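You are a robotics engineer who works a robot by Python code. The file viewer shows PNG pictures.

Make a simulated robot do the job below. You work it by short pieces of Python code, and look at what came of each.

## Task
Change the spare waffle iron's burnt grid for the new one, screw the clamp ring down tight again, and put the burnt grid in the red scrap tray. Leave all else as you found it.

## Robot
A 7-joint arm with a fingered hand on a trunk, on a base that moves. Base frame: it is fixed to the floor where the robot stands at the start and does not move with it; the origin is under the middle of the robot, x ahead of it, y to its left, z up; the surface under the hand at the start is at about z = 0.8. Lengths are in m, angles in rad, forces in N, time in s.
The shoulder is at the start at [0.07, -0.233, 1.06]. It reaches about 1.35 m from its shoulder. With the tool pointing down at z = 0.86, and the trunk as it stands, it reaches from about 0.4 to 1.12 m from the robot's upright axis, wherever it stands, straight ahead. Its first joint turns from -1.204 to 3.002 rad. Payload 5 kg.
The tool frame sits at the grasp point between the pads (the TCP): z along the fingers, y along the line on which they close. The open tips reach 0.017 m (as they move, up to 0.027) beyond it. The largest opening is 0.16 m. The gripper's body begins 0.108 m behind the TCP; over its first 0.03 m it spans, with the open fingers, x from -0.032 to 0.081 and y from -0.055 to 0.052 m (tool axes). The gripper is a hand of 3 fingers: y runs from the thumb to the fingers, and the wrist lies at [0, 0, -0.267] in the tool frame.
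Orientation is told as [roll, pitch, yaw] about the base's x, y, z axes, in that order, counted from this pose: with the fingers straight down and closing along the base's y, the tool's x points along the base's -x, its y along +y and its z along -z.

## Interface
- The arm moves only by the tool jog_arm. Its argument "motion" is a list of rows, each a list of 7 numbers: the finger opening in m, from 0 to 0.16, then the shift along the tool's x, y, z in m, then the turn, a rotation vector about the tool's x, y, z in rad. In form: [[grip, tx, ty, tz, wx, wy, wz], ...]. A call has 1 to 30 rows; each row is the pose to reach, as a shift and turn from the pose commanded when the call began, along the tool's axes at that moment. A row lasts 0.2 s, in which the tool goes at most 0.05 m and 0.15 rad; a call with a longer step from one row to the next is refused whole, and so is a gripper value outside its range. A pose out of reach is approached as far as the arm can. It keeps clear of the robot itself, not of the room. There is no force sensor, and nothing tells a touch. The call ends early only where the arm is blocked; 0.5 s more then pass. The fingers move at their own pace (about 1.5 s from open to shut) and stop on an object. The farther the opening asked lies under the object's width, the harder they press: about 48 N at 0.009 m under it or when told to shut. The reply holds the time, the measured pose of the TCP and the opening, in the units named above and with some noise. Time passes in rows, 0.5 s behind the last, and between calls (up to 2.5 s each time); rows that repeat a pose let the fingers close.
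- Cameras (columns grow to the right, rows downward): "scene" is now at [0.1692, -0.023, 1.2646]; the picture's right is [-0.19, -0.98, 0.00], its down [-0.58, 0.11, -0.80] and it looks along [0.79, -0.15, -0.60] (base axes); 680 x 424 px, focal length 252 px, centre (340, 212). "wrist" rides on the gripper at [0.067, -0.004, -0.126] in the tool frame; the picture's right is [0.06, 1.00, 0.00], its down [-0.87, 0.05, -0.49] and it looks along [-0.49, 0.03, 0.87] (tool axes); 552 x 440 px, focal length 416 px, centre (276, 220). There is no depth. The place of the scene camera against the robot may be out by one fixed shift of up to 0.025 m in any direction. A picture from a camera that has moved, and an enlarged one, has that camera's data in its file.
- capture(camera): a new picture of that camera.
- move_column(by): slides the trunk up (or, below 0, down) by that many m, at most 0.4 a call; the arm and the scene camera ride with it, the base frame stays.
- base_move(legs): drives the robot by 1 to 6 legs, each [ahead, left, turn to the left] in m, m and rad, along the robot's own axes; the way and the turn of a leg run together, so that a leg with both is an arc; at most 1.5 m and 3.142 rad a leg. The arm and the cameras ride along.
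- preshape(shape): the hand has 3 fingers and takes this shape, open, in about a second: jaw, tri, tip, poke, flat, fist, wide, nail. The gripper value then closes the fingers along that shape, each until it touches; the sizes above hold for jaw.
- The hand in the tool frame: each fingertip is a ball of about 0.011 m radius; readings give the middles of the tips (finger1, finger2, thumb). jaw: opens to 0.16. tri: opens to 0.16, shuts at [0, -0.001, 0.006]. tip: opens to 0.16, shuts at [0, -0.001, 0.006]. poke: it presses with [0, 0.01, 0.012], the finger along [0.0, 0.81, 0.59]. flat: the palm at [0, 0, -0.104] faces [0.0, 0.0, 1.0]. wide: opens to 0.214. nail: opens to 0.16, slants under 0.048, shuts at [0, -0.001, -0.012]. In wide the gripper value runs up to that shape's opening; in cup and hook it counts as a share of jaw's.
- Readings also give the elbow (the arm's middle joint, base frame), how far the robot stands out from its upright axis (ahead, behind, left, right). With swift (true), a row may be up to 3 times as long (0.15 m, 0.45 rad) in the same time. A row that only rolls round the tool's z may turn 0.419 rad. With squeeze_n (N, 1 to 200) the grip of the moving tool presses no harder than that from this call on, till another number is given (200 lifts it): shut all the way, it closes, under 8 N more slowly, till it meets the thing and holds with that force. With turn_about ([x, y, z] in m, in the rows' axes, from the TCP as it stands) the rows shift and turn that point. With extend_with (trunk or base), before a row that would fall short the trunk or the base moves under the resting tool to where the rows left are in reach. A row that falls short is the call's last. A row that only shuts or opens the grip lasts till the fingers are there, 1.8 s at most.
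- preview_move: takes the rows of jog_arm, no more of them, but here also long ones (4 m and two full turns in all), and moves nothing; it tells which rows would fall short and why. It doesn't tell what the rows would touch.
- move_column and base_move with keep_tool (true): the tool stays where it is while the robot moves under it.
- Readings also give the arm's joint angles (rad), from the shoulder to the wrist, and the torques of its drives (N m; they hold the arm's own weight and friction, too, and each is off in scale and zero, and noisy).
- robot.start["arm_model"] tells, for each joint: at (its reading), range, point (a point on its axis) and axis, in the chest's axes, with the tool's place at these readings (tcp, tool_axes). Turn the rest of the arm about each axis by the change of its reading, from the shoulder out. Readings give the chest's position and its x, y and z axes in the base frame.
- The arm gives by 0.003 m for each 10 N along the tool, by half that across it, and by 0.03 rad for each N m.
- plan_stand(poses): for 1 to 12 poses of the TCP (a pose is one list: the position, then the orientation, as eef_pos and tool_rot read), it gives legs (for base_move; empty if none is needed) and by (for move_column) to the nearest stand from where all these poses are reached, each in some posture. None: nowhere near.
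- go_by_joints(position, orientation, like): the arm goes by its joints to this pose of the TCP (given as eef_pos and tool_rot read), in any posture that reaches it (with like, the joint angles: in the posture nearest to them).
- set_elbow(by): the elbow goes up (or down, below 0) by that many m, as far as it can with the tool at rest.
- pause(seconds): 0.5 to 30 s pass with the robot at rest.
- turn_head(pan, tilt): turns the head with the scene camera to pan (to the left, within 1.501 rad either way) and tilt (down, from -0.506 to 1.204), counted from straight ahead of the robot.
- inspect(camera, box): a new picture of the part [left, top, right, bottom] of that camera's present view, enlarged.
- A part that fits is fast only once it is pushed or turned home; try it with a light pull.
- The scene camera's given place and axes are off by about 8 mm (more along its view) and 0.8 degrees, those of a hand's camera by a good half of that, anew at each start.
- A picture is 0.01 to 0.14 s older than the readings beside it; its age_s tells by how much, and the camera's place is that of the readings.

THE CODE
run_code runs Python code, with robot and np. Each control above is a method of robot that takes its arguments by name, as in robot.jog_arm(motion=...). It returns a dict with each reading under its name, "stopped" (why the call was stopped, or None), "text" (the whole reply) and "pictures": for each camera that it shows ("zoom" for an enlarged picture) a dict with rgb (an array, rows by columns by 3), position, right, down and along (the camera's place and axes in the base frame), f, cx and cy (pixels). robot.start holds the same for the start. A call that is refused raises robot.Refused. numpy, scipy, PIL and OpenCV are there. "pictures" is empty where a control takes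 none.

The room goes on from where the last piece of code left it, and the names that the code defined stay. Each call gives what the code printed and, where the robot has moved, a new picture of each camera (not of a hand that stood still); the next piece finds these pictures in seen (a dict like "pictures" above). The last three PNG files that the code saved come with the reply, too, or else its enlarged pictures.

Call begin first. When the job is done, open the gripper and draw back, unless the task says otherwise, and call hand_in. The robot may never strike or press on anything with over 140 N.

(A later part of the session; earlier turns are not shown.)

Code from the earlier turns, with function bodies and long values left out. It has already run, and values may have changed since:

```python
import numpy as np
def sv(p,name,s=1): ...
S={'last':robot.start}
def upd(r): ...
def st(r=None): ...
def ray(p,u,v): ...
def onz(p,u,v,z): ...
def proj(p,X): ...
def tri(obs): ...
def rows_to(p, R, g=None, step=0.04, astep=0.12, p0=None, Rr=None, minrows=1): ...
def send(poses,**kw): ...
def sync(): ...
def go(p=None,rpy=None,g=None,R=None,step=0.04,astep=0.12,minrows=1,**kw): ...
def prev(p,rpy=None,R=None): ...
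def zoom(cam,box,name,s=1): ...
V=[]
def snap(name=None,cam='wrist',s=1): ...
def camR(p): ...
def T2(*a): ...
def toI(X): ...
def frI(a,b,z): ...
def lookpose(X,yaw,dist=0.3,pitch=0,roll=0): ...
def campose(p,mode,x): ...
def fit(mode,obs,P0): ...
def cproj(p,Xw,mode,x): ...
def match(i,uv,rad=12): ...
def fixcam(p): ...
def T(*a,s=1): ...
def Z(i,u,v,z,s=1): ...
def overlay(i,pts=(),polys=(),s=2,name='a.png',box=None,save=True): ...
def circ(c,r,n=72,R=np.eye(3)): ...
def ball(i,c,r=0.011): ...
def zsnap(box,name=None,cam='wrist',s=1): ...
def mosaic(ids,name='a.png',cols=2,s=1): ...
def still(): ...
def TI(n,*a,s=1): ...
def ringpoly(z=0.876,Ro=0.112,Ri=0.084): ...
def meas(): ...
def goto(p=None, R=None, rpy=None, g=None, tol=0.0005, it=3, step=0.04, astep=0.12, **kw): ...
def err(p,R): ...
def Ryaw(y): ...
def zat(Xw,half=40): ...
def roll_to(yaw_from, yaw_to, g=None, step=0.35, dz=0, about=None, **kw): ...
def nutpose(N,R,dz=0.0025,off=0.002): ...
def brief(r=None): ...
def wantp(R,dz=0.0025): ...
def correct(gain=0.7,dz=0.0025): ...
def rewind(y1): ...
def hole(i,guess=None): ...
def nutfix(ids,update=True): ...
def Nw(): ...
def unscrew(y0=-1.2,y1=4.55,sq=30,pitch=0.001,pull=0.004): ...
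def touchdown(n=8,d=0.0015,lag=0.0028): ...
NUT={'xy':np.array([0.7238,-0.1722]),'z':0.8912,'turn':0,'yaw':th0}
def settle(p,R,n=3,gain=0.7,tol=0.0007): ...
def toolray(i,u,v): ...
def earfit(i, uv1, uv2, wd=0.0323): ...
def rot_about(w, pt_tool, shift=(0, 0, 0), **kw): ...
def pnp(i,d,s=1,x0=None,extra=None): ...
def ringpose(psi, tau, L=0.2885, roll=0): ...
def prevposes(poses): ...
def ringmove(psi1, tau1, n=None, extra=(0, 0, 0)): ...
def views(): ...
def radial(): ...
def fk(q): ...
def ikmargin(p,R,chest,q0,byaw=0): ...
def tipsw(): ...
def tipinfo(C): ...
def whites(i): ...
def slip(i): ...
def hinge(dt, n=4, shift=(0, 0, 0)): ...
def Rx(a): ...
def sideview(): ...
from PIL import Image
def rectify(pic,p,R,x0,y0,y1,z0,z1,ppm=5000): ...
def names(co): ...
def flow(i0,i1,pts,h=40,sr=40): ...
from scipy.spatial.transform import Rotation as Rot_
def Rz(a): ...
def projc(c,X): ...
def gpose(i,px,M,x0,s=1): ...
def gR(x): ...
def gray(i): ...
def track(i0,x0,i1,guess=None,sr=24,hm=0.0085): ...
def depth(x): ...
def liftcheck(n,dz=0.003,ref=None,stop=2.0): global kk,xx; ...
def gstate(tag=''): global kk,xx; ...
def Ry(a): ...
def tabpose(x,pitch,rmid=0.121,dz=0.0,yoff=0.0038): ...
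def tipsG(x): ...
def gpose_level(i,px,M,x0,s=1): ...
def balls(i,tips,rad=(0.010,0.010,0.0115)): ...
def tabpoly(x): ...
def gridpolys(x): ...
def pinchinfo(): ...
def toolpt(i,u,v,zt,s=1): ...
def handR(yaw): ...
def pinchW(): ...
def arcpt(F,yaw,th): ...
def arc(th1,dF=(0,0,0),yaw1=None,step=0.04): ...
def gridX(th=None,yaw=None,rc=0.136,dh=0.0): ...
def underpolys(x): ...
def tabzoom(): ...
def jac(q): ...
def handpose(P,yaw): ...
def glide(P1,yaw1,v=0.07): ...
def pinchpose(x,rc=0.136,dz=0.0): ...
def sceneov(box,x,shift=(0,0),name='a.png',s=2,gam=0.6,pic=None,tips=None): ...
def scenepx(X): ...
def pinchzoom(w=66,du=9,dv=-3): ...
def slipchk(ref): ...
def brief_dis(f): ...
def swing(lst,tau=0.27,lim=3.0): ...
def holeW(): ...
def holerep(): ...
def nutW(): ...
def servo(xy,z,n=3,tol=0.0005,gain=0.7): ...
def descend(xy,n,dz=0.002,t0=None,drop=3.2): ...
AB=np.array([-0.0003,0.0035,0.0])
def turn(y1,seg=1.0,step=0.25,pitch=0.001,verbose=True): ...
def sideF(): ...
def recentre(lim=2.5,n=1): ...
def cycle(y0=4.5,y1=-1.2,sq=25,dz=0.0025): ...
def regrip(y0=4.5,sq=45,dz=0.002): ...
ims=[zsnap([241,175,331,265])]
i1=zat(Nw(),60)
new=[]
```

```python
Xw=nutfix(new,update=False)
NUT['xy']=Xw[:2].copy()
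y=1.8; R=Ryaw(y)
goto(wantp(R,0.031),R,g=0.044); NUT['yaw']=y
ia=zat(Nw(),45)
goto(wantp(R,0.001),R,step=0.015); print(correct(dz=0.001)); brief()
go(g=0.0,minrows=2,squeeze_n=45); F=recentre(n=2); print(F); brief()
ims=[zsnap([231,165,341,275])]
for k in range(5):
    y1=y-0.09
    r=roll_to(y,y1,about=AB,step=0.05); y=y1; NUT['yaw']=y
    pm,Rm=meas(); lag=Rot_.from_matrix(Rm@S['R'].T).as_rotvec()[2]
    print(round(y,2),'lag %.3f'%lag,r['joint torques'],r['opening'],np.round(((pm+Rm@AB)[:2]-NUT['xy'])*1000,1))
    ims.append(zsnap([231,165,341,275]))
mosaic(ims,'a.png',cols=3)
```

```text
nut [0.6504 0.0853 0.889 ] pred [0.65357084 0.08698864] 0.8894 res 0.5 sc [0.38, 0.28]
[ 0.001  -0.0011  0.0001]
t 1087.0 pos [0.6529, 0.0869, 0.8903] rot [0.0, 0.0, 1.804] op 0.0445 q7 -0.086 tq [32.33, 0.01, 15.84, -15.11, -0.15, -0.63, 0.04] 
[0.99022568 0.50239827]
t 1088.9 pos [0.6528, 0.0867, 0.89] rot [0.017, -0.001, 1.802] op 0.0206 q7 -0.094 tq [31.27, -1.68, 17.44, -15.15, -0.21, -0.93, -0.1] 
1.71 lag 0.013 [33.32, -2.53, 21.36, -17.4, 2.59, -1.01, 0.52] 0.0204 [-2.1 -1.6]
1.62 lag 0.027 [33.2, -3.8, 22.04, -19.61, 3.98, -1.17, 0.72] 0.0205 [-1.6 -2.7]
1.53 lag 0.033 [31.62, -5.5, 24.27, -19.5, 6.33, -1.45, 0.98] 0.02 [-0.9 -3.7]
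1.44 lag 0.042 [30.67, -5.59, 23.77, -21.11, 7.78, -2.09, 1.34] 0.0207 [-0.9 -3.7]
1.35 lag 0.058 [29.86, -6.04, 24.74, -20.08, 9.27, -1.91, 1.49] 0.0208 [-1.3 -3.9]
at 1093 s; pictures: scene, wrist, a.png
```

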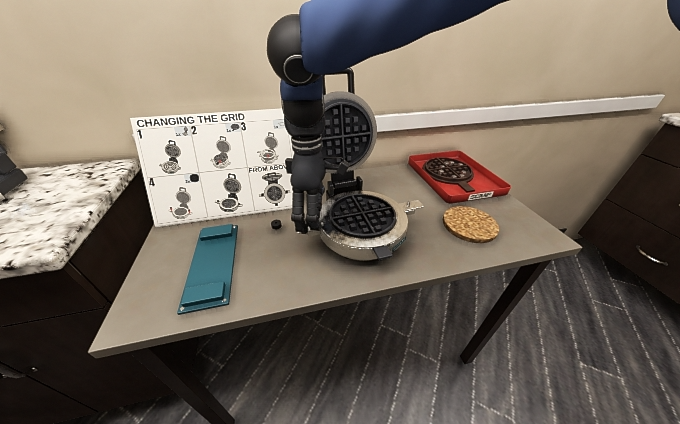

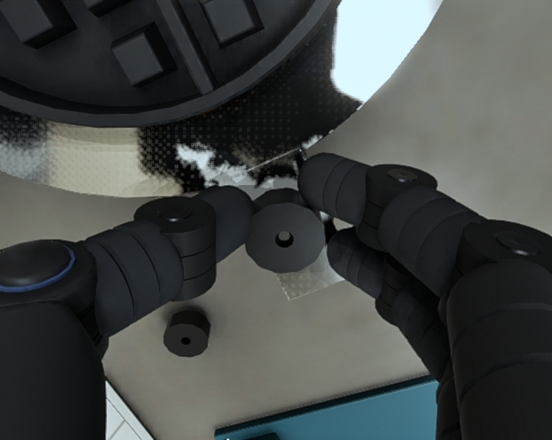

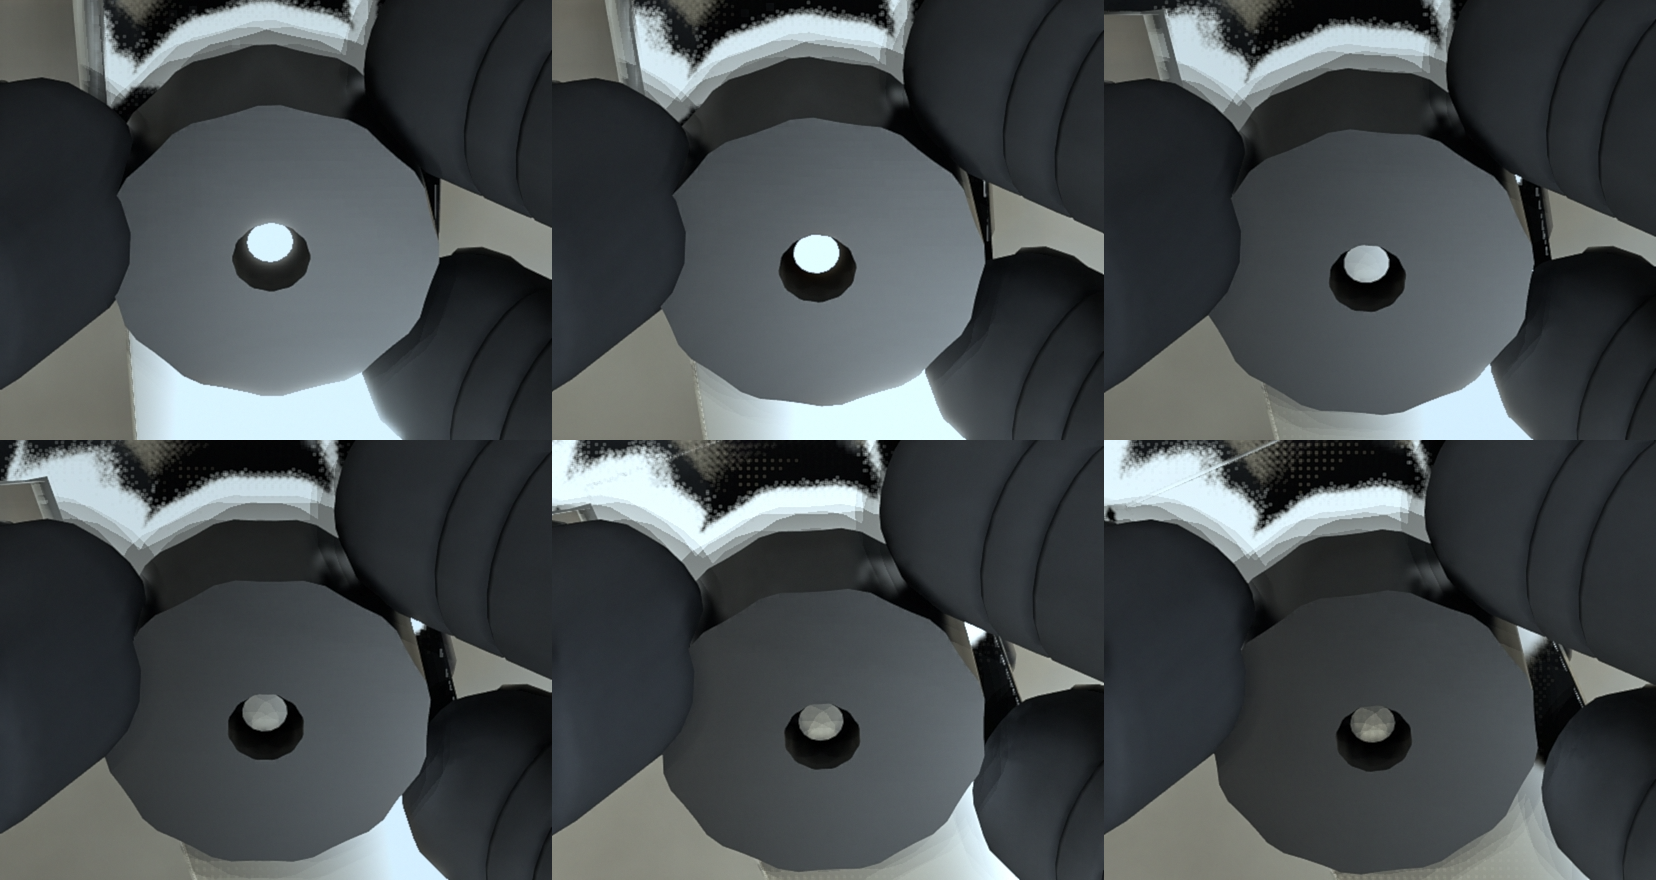

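```python
go(g=0.046,minrows=2,squeeze_n=200); brief()
pm,Rm=meas(); go(S['p']+[0,0,0.03],step=0.015); brief()
y=1.8; R=Ryaw(y)
goto(wantp(R,0.031),R); NUT['yaw']=y
ib=zat(Nw(),45)
mosaic([ia,ib],'a.png',cols=2)
for i in (ia,ib): print(V[i]['eef'],hole(i), onz(fixcam(V[i]),*hole(i)[0],0.889))
zsnap([285,175,435,275],'c.png','scene',2)
LEFT=dict(NUT)
```

```text
t 1094.5 pos [0.6521, 0.0854, 0.89] rot [0.0, -0.005, 1.351] op 0.0479 q7 0.354 tq [32.47, 1.14, 15.79, -17.11, -0.61, -1.34, 0.1] 
t 1095.6 pos [0.6545, 0.0853, 0.921] rot [-0.001, -0.003, 1.349] op 0.0454 q7 0.346 tq [32.45, -1.25, 15.66, -15.53, -0.52, -0.72, -0.01] 
[0.6522 0.0857 0.9192] ((np.float64(300.39272968503167), np.float64(217.27812146880535)), np.float32(0.407941)) [0.64857659 0.0844732  0.889     ]
[0.6545 0.0871 0.9208] ((np.float64(270.6039380192686), np.float64(229.5948275789739)), np.float32(0.41446438)) [0.65071733 0.08638763 0.889     ]
at 1098 s; pictures: scene, wrist, a.png, c.png
```

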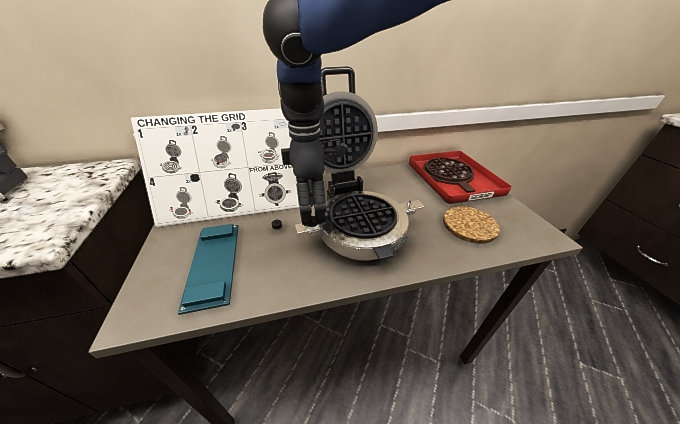

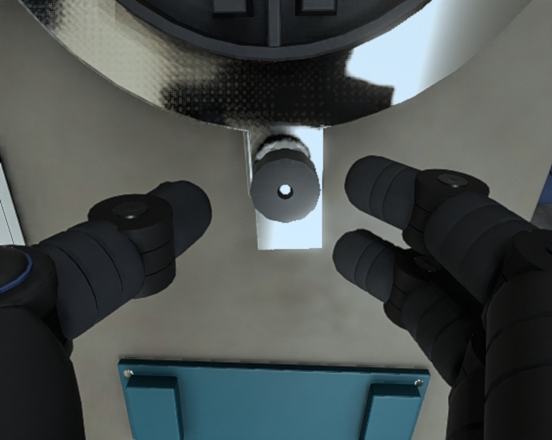

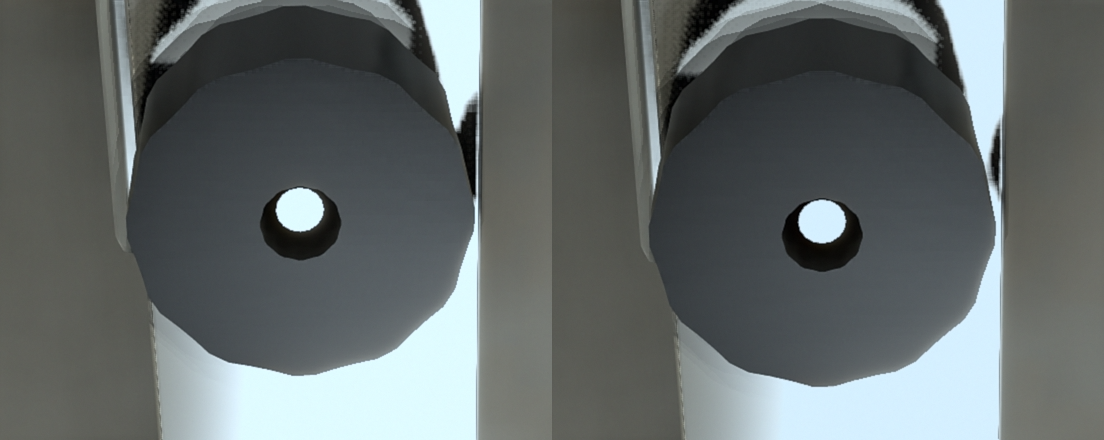

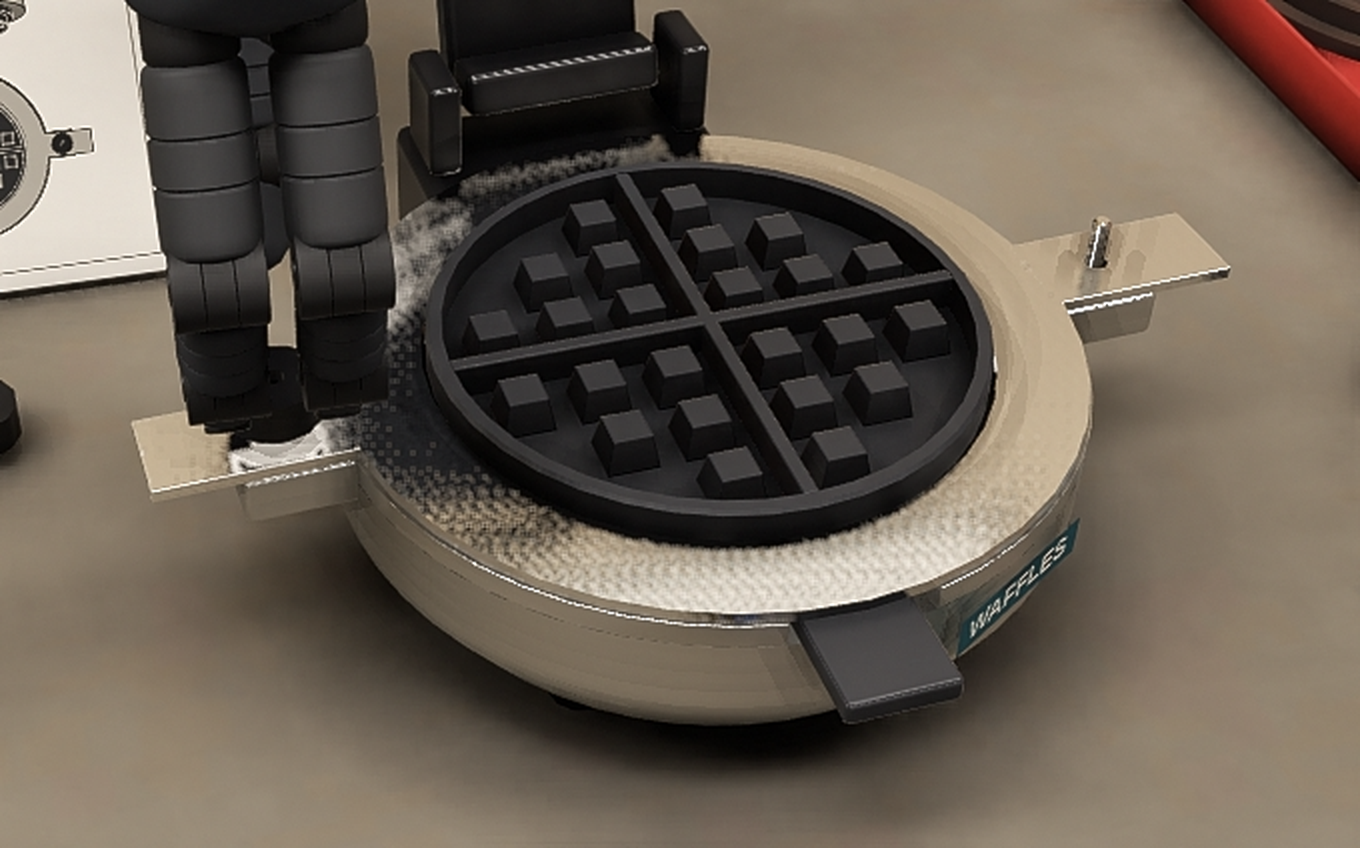

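```python
print('N2 in iron frame',toI(np.array([0.723,0.195,0.8162])),'left stud',toI(np.array([0.652,0.086,0.89])))
goto([0.655,0.09,0.96],Ryaw(1.2))
goto([0.70,0.19,0.95],Ryaw(0.3))
NUT.update(xy=np.array([0.723,0.195]),z=0.8162,turn=0,yaw=0.3)
goto(wantp(Ryaw(0.3),0.085),Ryaw(0.3)); brief()
```

```text
N2 in iron frame [0.08854966 0.21793107 0.8162    ] left stud [-0.00689966  0.12954878  0.89      ]
t 1105.7 pos [0.7227, 0.191, 0.9005] rot [-0.001, 0.004, 0.297] op 0.0458 q7 1.283 tq [34.78, 2.84, 15.15, -16.42, -0.49, -0.69, -0.2]
at 1106 s; pictures: scene, wrist
```

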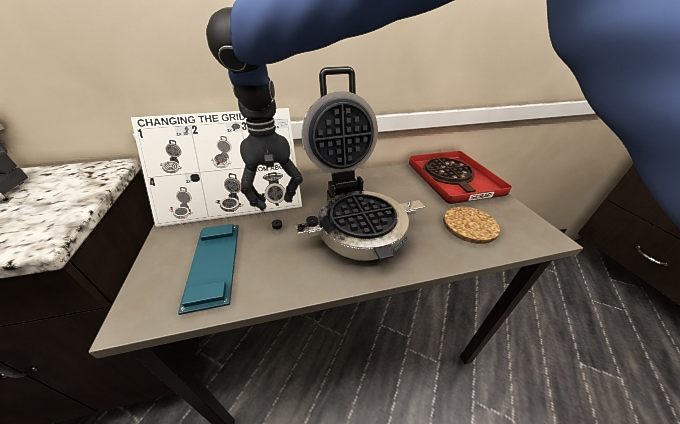

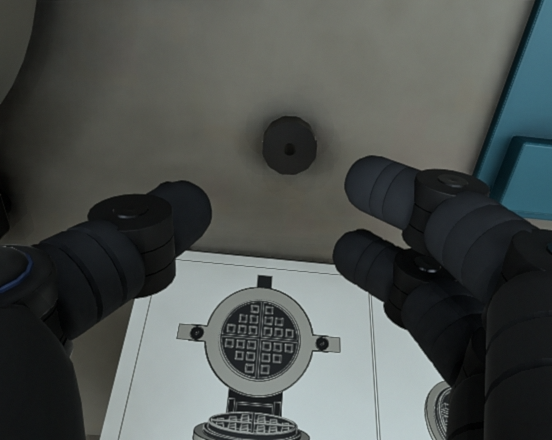

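```python
ids=[]
for y in (1.1,-0.5,0.3):
    goto(wantp(Ryaw(y),0.035),Ryaw(y)); NUT['yaw']=y
    ids.append(zat(Nw(),60))
Xw=nutfix(ids); mosaic(ids,'a.png',cols=3)
for i in ids: print(onz(fixcam(V[i]),*hole(i)[0],0.8162))
brief()
```

```text
nut [0.7206 0.1978 0.8186] pred [0.723 0.195] 0.8162 res 6.1 sc [0.41, 0.35, 0.38]
[0.72095051 0.19846905 0.8162    ]
[0.72212098 0.19702177 0.8162    ]
[0.72115899 0.19872511 0.8162    ]
t 1115.2 pos [0.7235, 0.1913, 0.8506] rot [0.002, -0.002, 0.298] op 0.0458 q7 1.332 tq [33.33, 3.88, 15.16, -15.39, -0.58, -0.7, -0.01]
at 1115 s; pictures: scene, wrist, a.png
```

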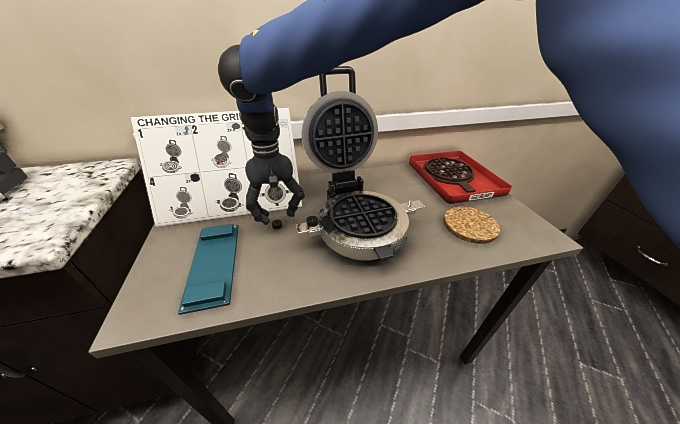

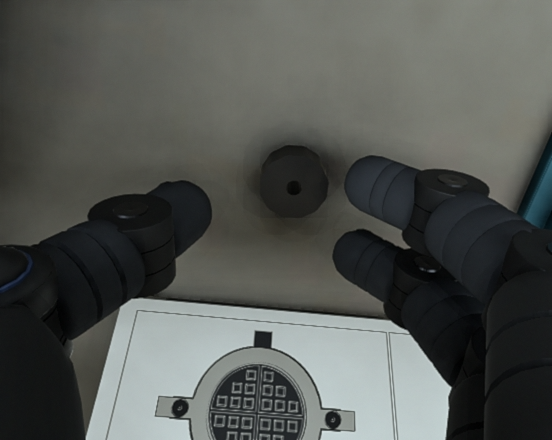

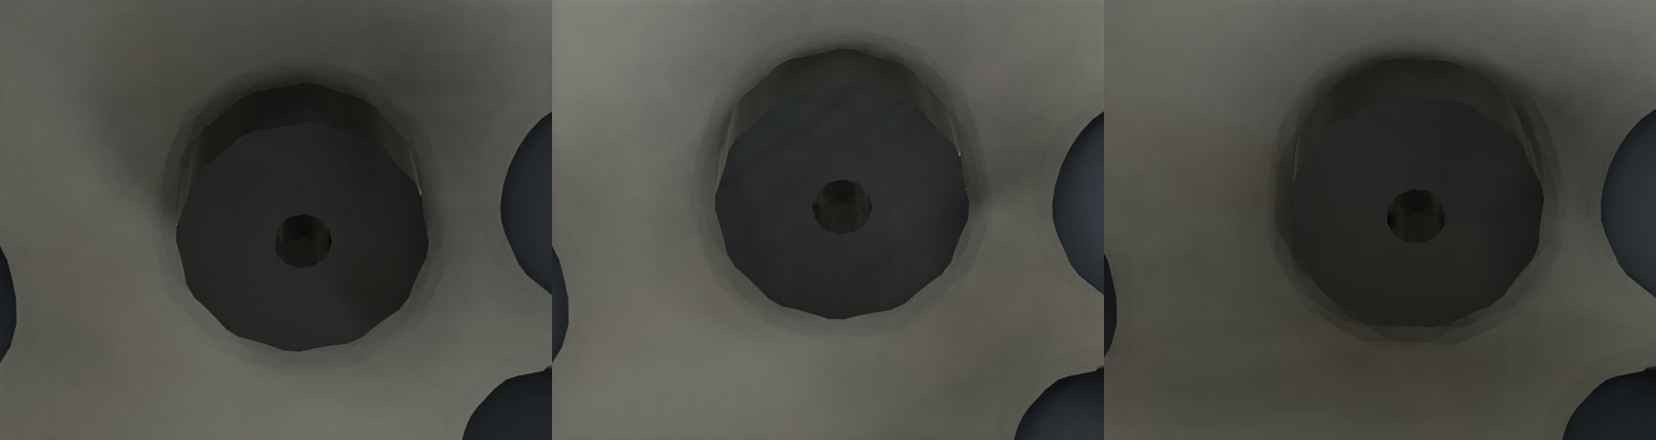

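```python
NUT.update(xy=np.array([0.7212,0.1984]),z=0.8162)
R=Ryaw(0.3)
goto(wantp(R,0.012),R,step=0.012); print(correct(dz=0.012)); brief()
go(S['p']+[0,0,-0.005],step=0.004); print(correct(dz=0.007)); brief()
go(S['p']+[0,0,-0.003],step=0.003); print(correct(dz=0.004)); brief()
i=zat(Nw(),60); sv(V[i],'a.png',1); h=hole(i); print(h, toolpt(i,*h[0],S['last']['eef_pos'][2]-0.8162))
```

```text
[ 0.0009 -0.0023 -0.0015]
t 1117.5 pos [0.721, 0.1973, 0.8297] rot [0.001, -0.001, 0.299] op 0.0458 q7 1.34 tq [35.34, 2.7, 16.47, -14.55, -0.46, -0.67, -0.24] 
[ 0.0011 -0.      0.0002]
t 1118.7 pos [0.7208, 0.195, 0.823] rot [0.001, 0.001, 0.299] op 0.0458 q7 1.339 tq [35.73, 2.83, 16.19, -14.82, -0.07, -0.7, 0.08] 
[-0.0002  0.0002  0.0007]
t 1119.7 pos [0.7221, 0.1948, 0.8195] rot [0.001, -0.001, 0.299] op 0.0458 q7 1.34 tq [34.94, 3.42, 16.66, -15.07, -0.29, -0.78, 0.02] 
((np.float64(275.8662453769348), np.float64(230.45638779062506)), np.float32(0.44793096)) [-0.00113914  0.0034528   0.0033    ]
at 1120 s; pictures: scene, wrist, a.png
```

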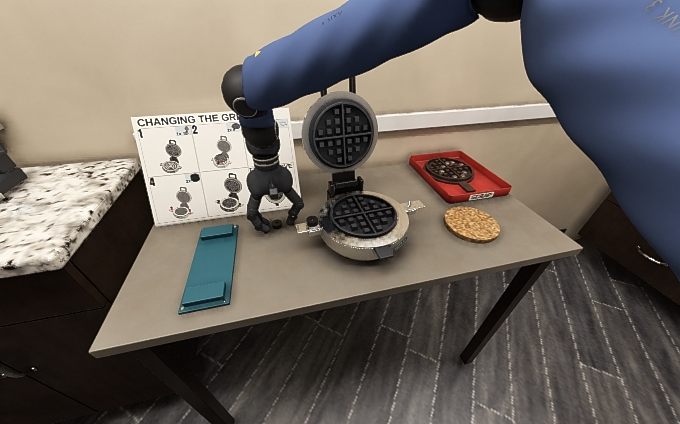

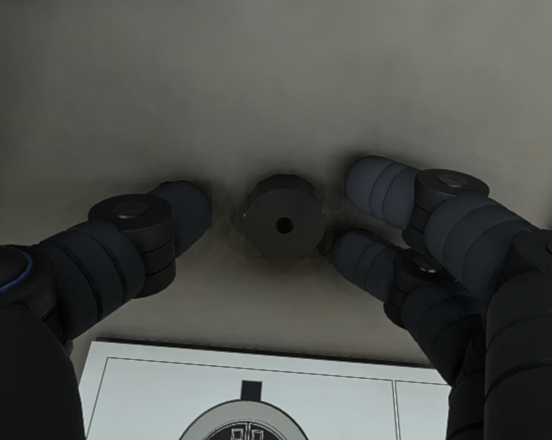

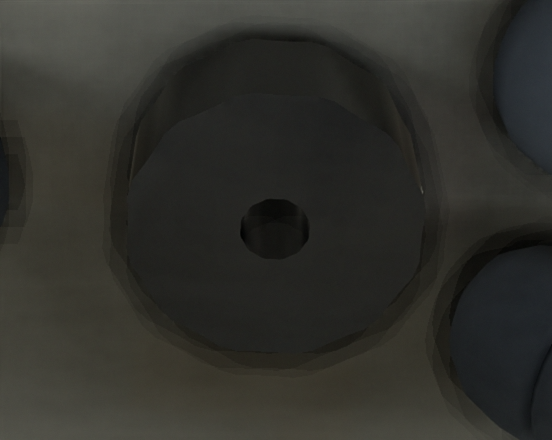

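```python
go(S['p']+[0.0004,0,-0.0007]); brief()
go(g=0.0,minrows=2,squeeze_n=12); brief()
j0=zsnap([226,165,336,275])
go(S['p']+[0,0,0.02],step=0.006); brief()
j1=zsnap([226,165,336,275])
go(S['p']+[-0.01,0,0.06],step=0.015); brief()
j2=zsnap([226,165,336,275])
mosaic([j0,j1,j2],'a.png',cols=3)
zsnap([235,170,315,230],'c.png','scene',1)
```

```text
t 1120.0 pos [0.7221, 0.1948, 0.8195] rot [0.001, -0.001, 0.299] op 0.0458 q7 1.34 tq [36.12, 2.42, 16.49, -15.36, -0.32, -0.57, -0.1] 
t 1122.1 pos [0.7221, 0.1947, 0.8195] rot [0.001, -0.001, 0.299] op 0.0175 q7 1.34 tq [36.19, 1.78, 15.05, -14.11, -0.46, -0.58, -0.1] 
t 1123.2 pos [0.7228, 0.1937, 0.8408] rot [0.001, -0.001, 0.299] op 0.0169 q7 1.333 tq [35.19, 1.51, 15.87, -16.26, -0.38, -0.63, -0.04] 
t 1124.7 pos [0.7119, 0.1963, 0.9007] rot [0.001, -0.001, 0.299] op 0.0169 q7 1.339 tq [33.52, 3.98, 15.65, -16.4, -0.18, -0.76, -0.02]
at 1125 s; pictures: scene, wrist, a.png, c.png
```

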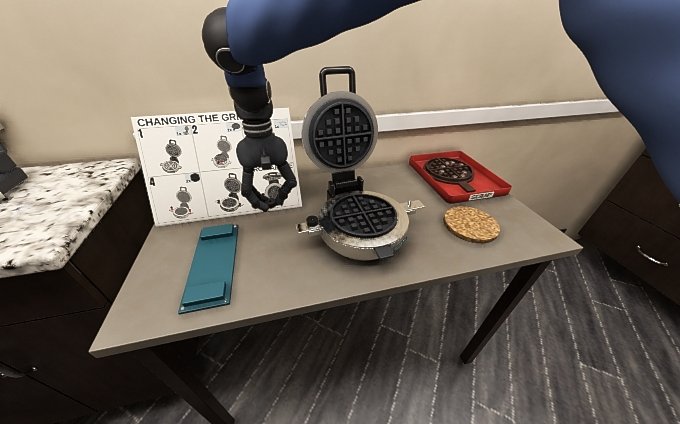

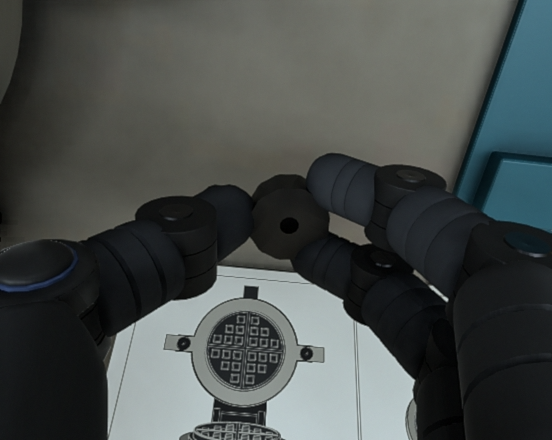

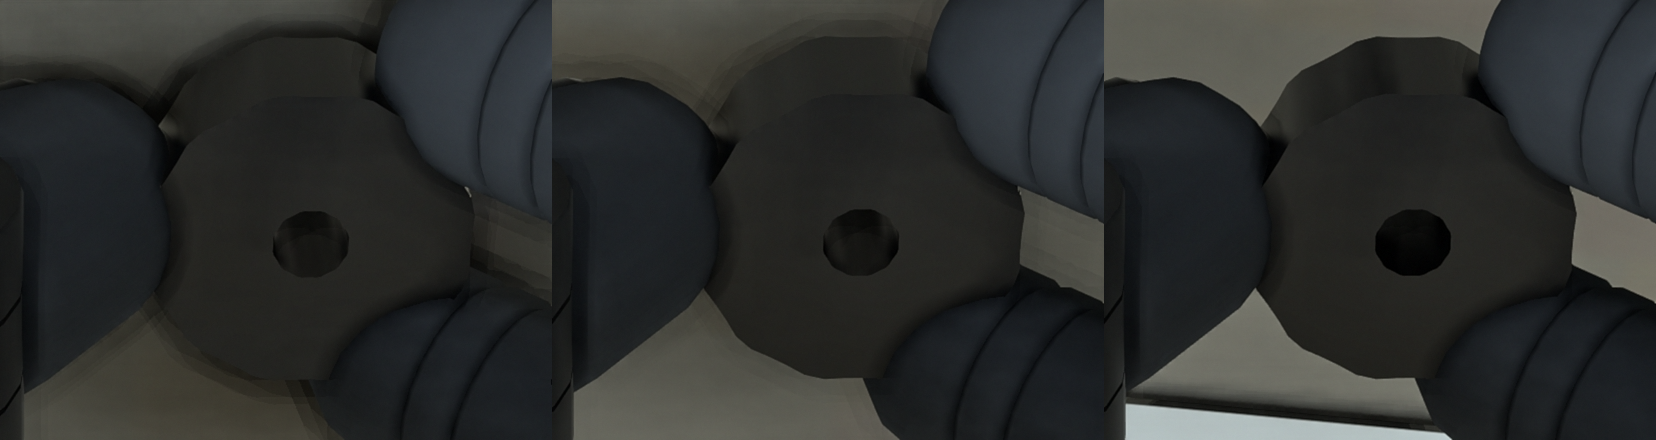

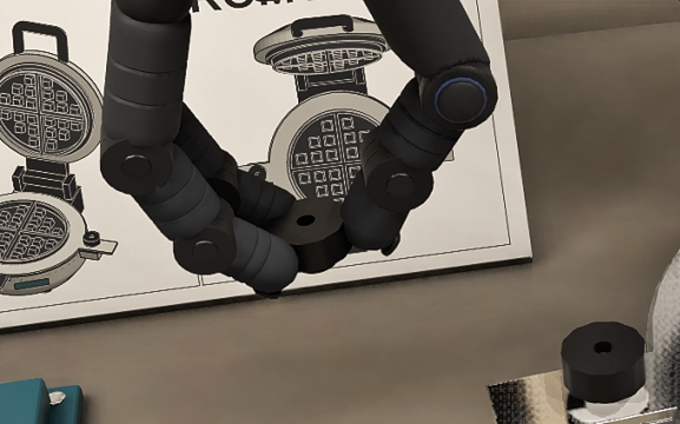

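```python
k1=zat(meas()[0]+meas()[1]@np.array([0,0.0035,0.003]),60)
def boost(i):
    a=V[i]['rgb'].astype(np.float32); a=(np.clip(a/130,0,1)**0.75*255).astype(np.uint8); return a
mosaic([boost(453),boost(458),boost(k1)],'a.png',cols=3)
Image.fromarray(boost(j2)).resize((1104,880),Image.LANCZOS).save('b.png')
pm,Rm=meas(); 
k2=zsnap([255,185,287,215],None,'scene'); Image.fromarray(boost(k2)).resize((V[k2]['rgb'].shape[1]*2,V[k2]['rgb'].shape[0]*2),Image.LANCZOS).save('c.png')
print(V[k2]['rgb'].shape,V[k2]['f'])
```

```text
(424, 680, 3) 3564.6
at 1125 s; pictures: a.png, b.png, c.png
```

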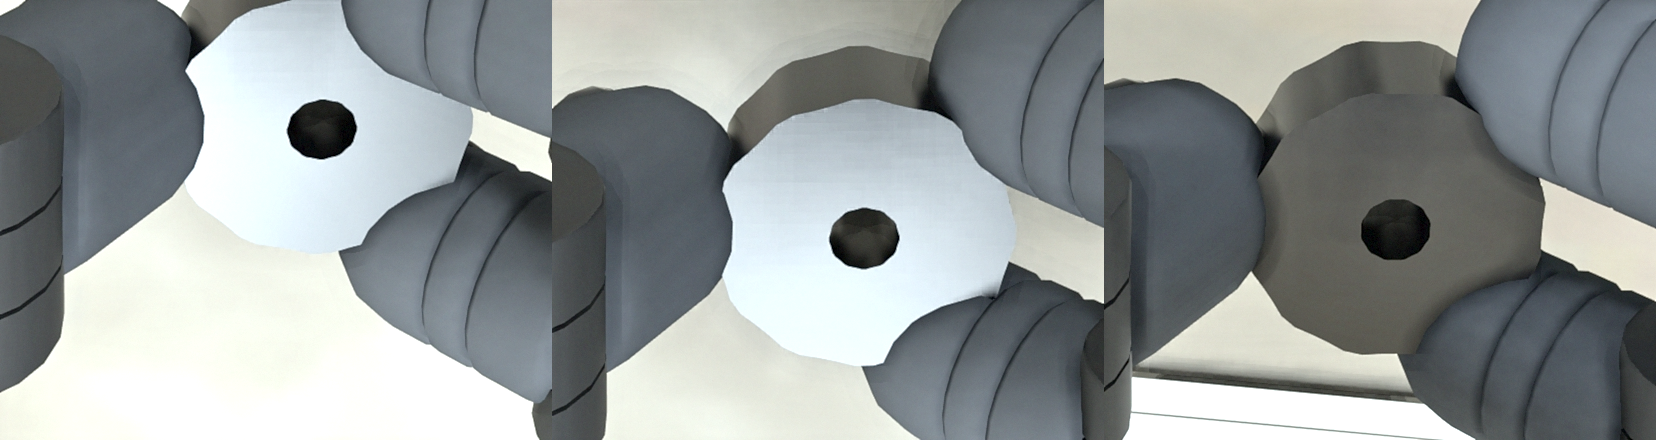

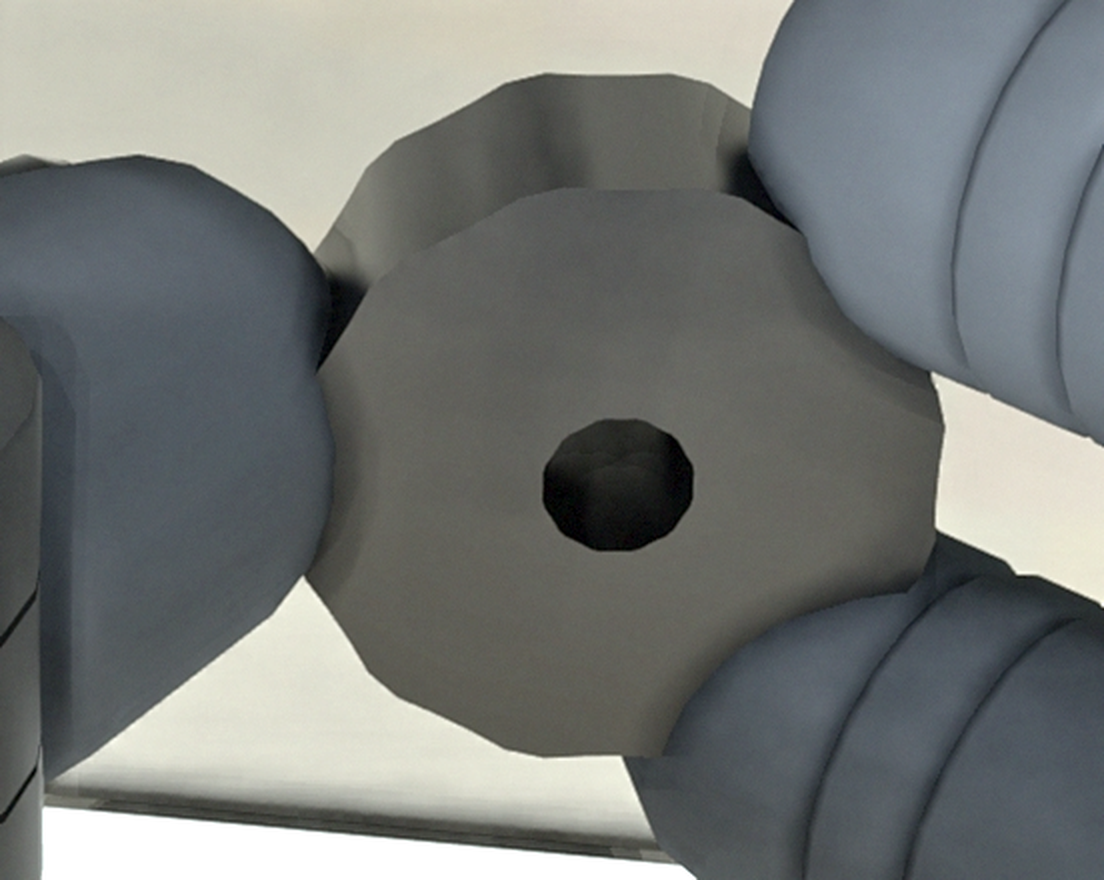

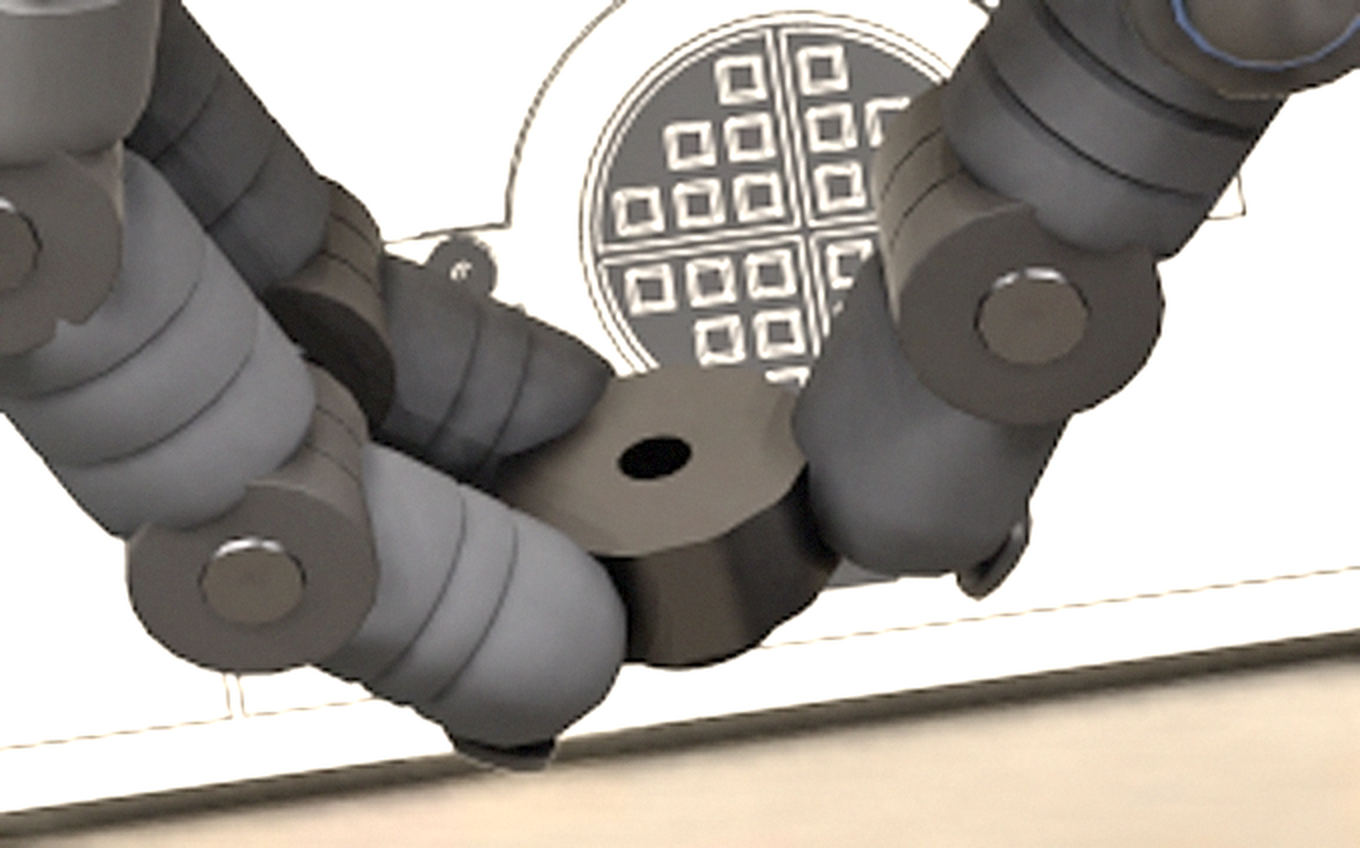

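```python
from scipy.optimize import least_squares
def fitnut(i,top,bot,hc,s=1,R0_=0.014,Hh=0.015):
    # top: {k:(u,v)}, bot: {k:(u,v)}; tool frame result
    c=fixcam(V[i]); p_,R_=V[i]['eef'],V[i]['Rt']
    def model(x):
        Rn=Rot_.from_rotvec([x[3],x[4],0]).as_matrix()
        f=lambda k,z: proj(c,p_+R_@(x[:3]+Rn@np.array([R0_*np.cos(x[5]+k*np.pi/6),R0_*np.sin(x[5]+k*np.pi/6),z])))
        r=[f(k,0)-np.array(v)/s for k,v in top.items()]+[f(k,Hh)-np.array(v)/s for k,v in bot.items()]+[proj(c,p_+R_@x[:3])-np.array(hc)/s]
        return np.concatenate(r)
    o=least_squares(model,[0,0.004,0.003,0,0,-0.26]); return o.x,np.abs(o.fun).max()
for Hh in (0.014,0.015,0.016):
    print(Hh,fitnut(j2,{0:(564,187),1:(706,190),3:(943,428),7:(536,757),8:(383,683)},{0:(538,73),1:(677,74),-1:(390,145)},(618,484),s=2,Hh=Hh))
print(toolpt(j2,618,484,0.003,s=2))
```

```text
0.014 (array([ 0.00408624,  0.00454429, -0.0056422 ,  0.04717003, -0.04837423,
       -0.286137  ]), np.float64(8.876908497202464))
0.015 (array([ 0.00363748,  0.0046066 , -0.00486716,  0.04663465, -0.06825458,
       -0.28370269]), np.float64(8.782673491051582))
0.016 (array([ 0.00325981,  0.00465926, -0.00420989,  0.04546647, -0.08687056,
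       -0.28160832]), np.float64(8.69102066164703))
[-0.00072547  0.00499699  0.003     ]
at 1125 s; pictures: none, as the robot has not moved
```

```python
NH=np.array([-0.0007,0.0046,0.003])
go([0.66,0.15,0.97],R=Ryaw(0.3),step=0.025)
go([0.65,-0.05,0.97],R=Ryaw(0.8),step=0.025)
go([0.72,-0.17,0.965],R=Ryaw(1.85),step=0.025)
R=Ryaw(1.85); SR2=np.array([0.736,-0.1727])
goto(np.r_[SR2,0.932]-R@NH,R,step=0.015); brief(); NUT['yaw']=1.85
print(nutW())
m1=zsnap([196,110,356,270],'a.png','wrist',2)
mosaic([444,459],'b.png',cols=2)
```

```text
t 1132.8 pos [0.7384, -0.1718, 0.9368] rot [-0.004, -0.006, 1.847] op 0.0166 q7 -0.585 tq [30.96, -10.47, 17.23, -16.65, -0.16, -0.69, -0.07] 
[ 0.7337901  -0.17236028  0.93378588]
at 1133 s; pictures: scene, wrist, a.png, b.png
```

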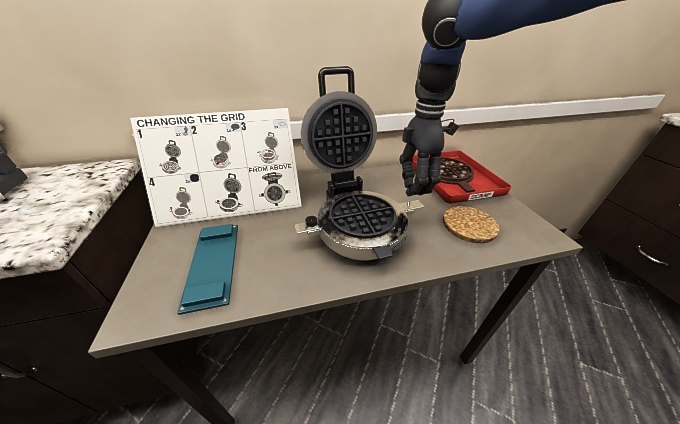

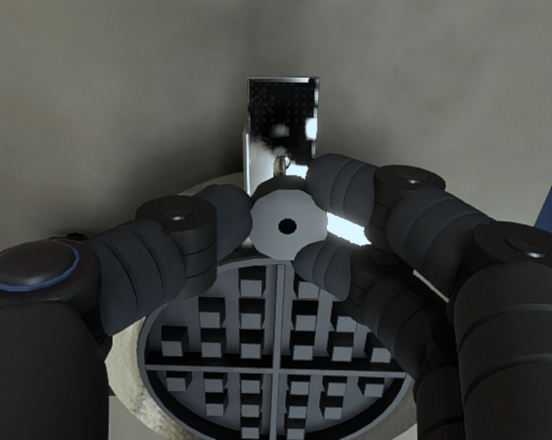

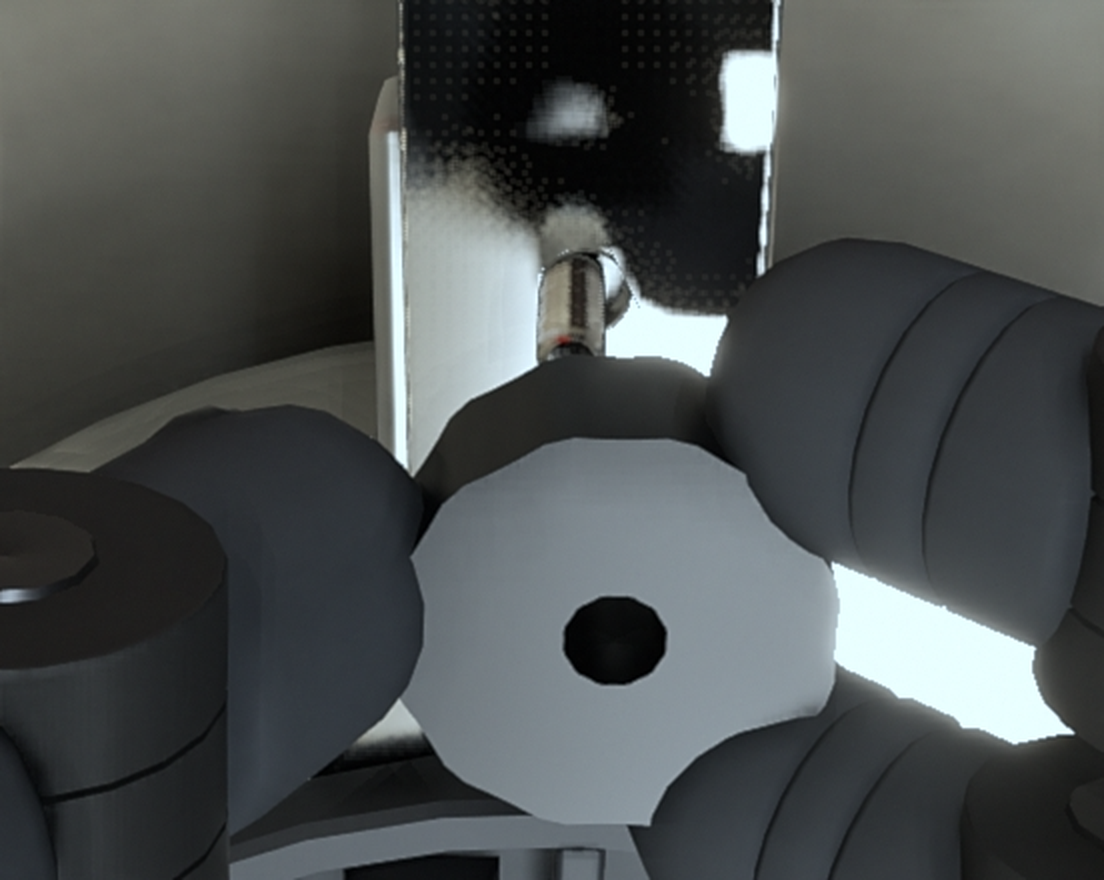

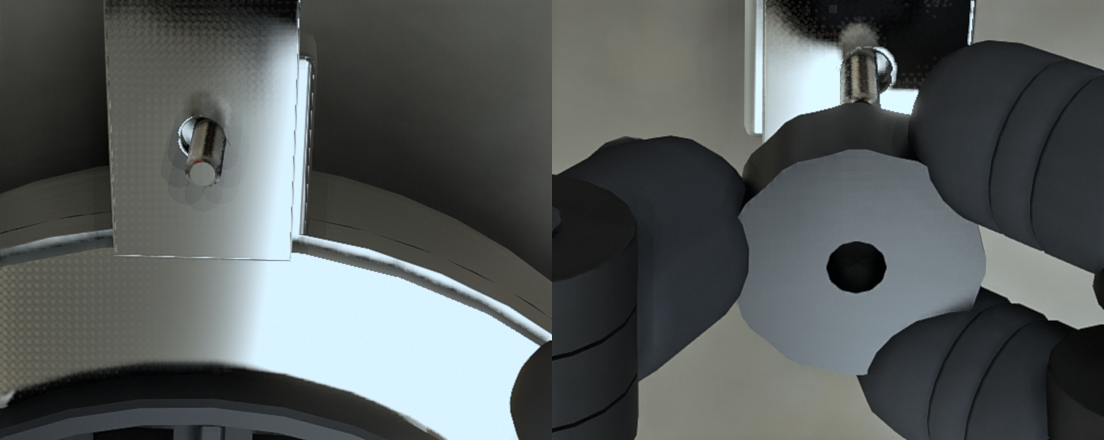

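```python
print('tip',Z(m1,570,371,0.8865,2),'base',Z(m1,571,283,0.8706,2), 'ring hole',Z(m1,588,291,0.8706,2))
print('hole in tool',toolpt(m1,615,640,0.003,2))
# shift towards the iron's centre so that the whole stud shows
go(S['p']+np.array([-0.004,0.013,0]),step=0.008,minrows=2); brief()
m2=zsnap([226,110,336,220],'a.png','wrist',2)
zsnap([385,170,445,220],'c.png','scene',1)
```

```text
tip [ 0.73649507 -0.17004616  0.8865    ] base [ 0.73702774 -0.17177892  0.8706    ] ring hole [ 0.7353128  -0.17156353  0.8706    ]
hole in tool [-0.00112941  0.00436506  0.003     ]
t 1133.7 pos [0.7345, -0.1595, 0.9347] rot [-0.004, -0.006, 1.847] op 0.0164 q7 -0.56 tq [30.4, -11.08, 16.73, -15.83, -0.1, -0.82, 0.06]
at 1134 s; pictures: scene, wrist, a.png, c.png
```

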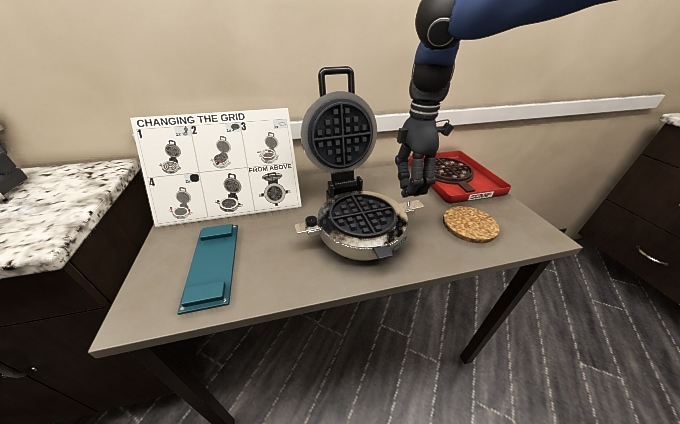

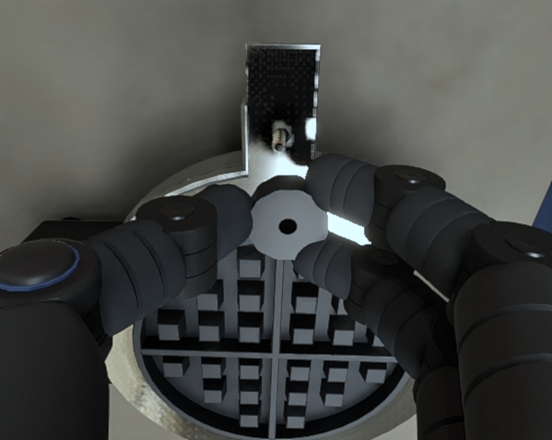

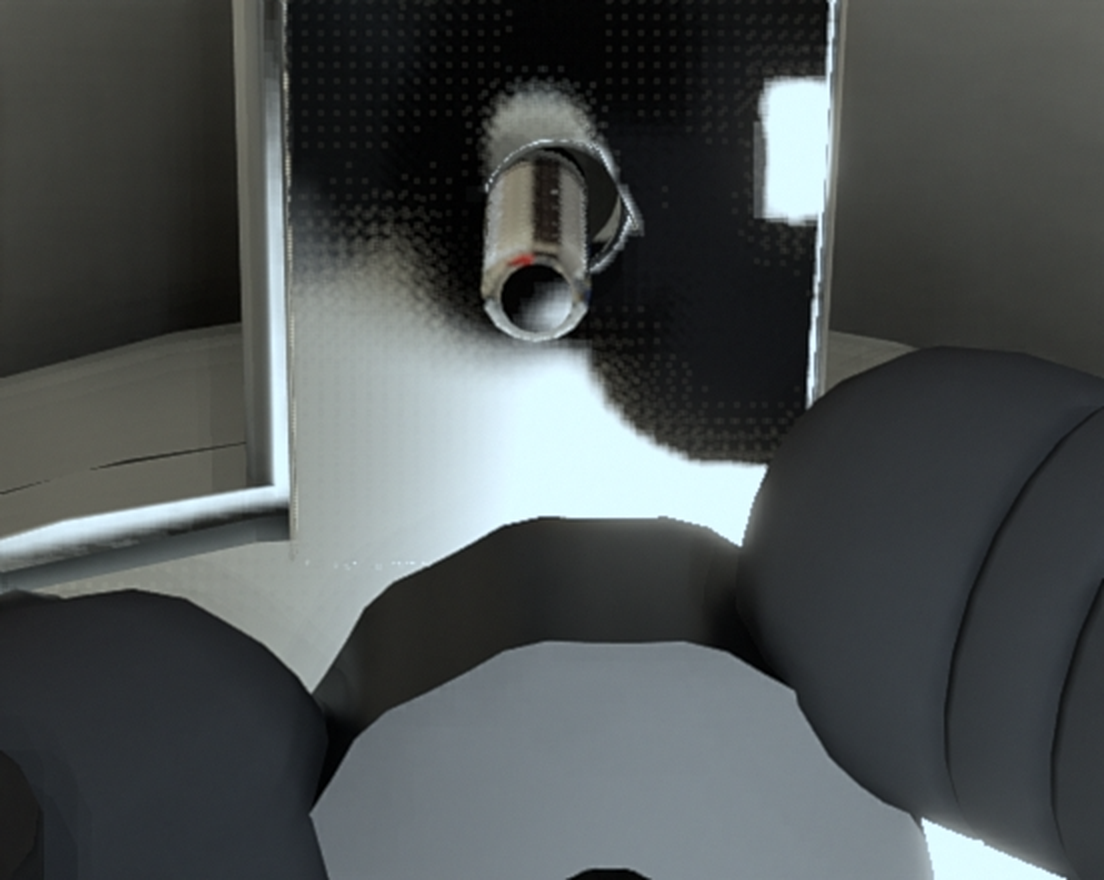

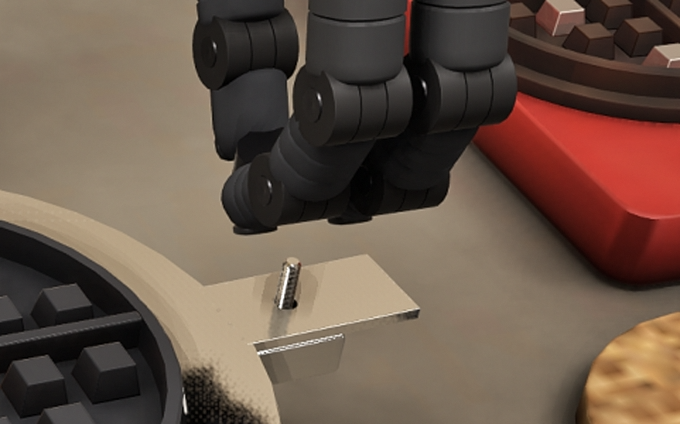

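```python
t2=Z(m2,537,299,0.8865,2); b2=Z(m2,537,200,0.8706,2); print(t2,b2)
print('old',Z(444,404,347,0.8865,2))
SR3=np.mean([t2[:2],b2[:2],[0.7365,-0.1700],[0.7370,-0.1718],SR2],0); print(SR3)
NH=np.array([-0.0009,0.0042,0.003])
servo(SR3,0.925,n=3)
servo(SR3,0.9097,n=4); brief()
zsnap([196,130,356,290],'a.png','wrist',1)
zsnap([390,180,435,220],'c.png','scene',1)
```

```text
[ 0.73777839 -0.17226598  0.8865    ] [ 0.73800978 -0.17285601  0.8706    ]
old [ 0.73619595 -0.17230855  0.8865    ]
[ 0.73705763 -0.1719244 ]
  nut-target mm [ 0.7  0.5 -0.1] [31.32, -11.0, 17.19, -16.48, -0.24, -0.56, -0.03]
  nut-target mm [-1.1  0.3 -0.5] [31.83, -9.72, 16.52, -16.03, -0.1, -0.59, -0.29]
t 1138.6 pos [0.7402, -0.1714, 0.9122] rot [-0.004, -0.006, 1.847] op 0.0164 q7 -0.574 tq [31.83, -9.72, 16.52, -16.03, -0.1, -0.59, -0.29]
at 1139 s; pictures: scene, wrist, a.png, c.png
```

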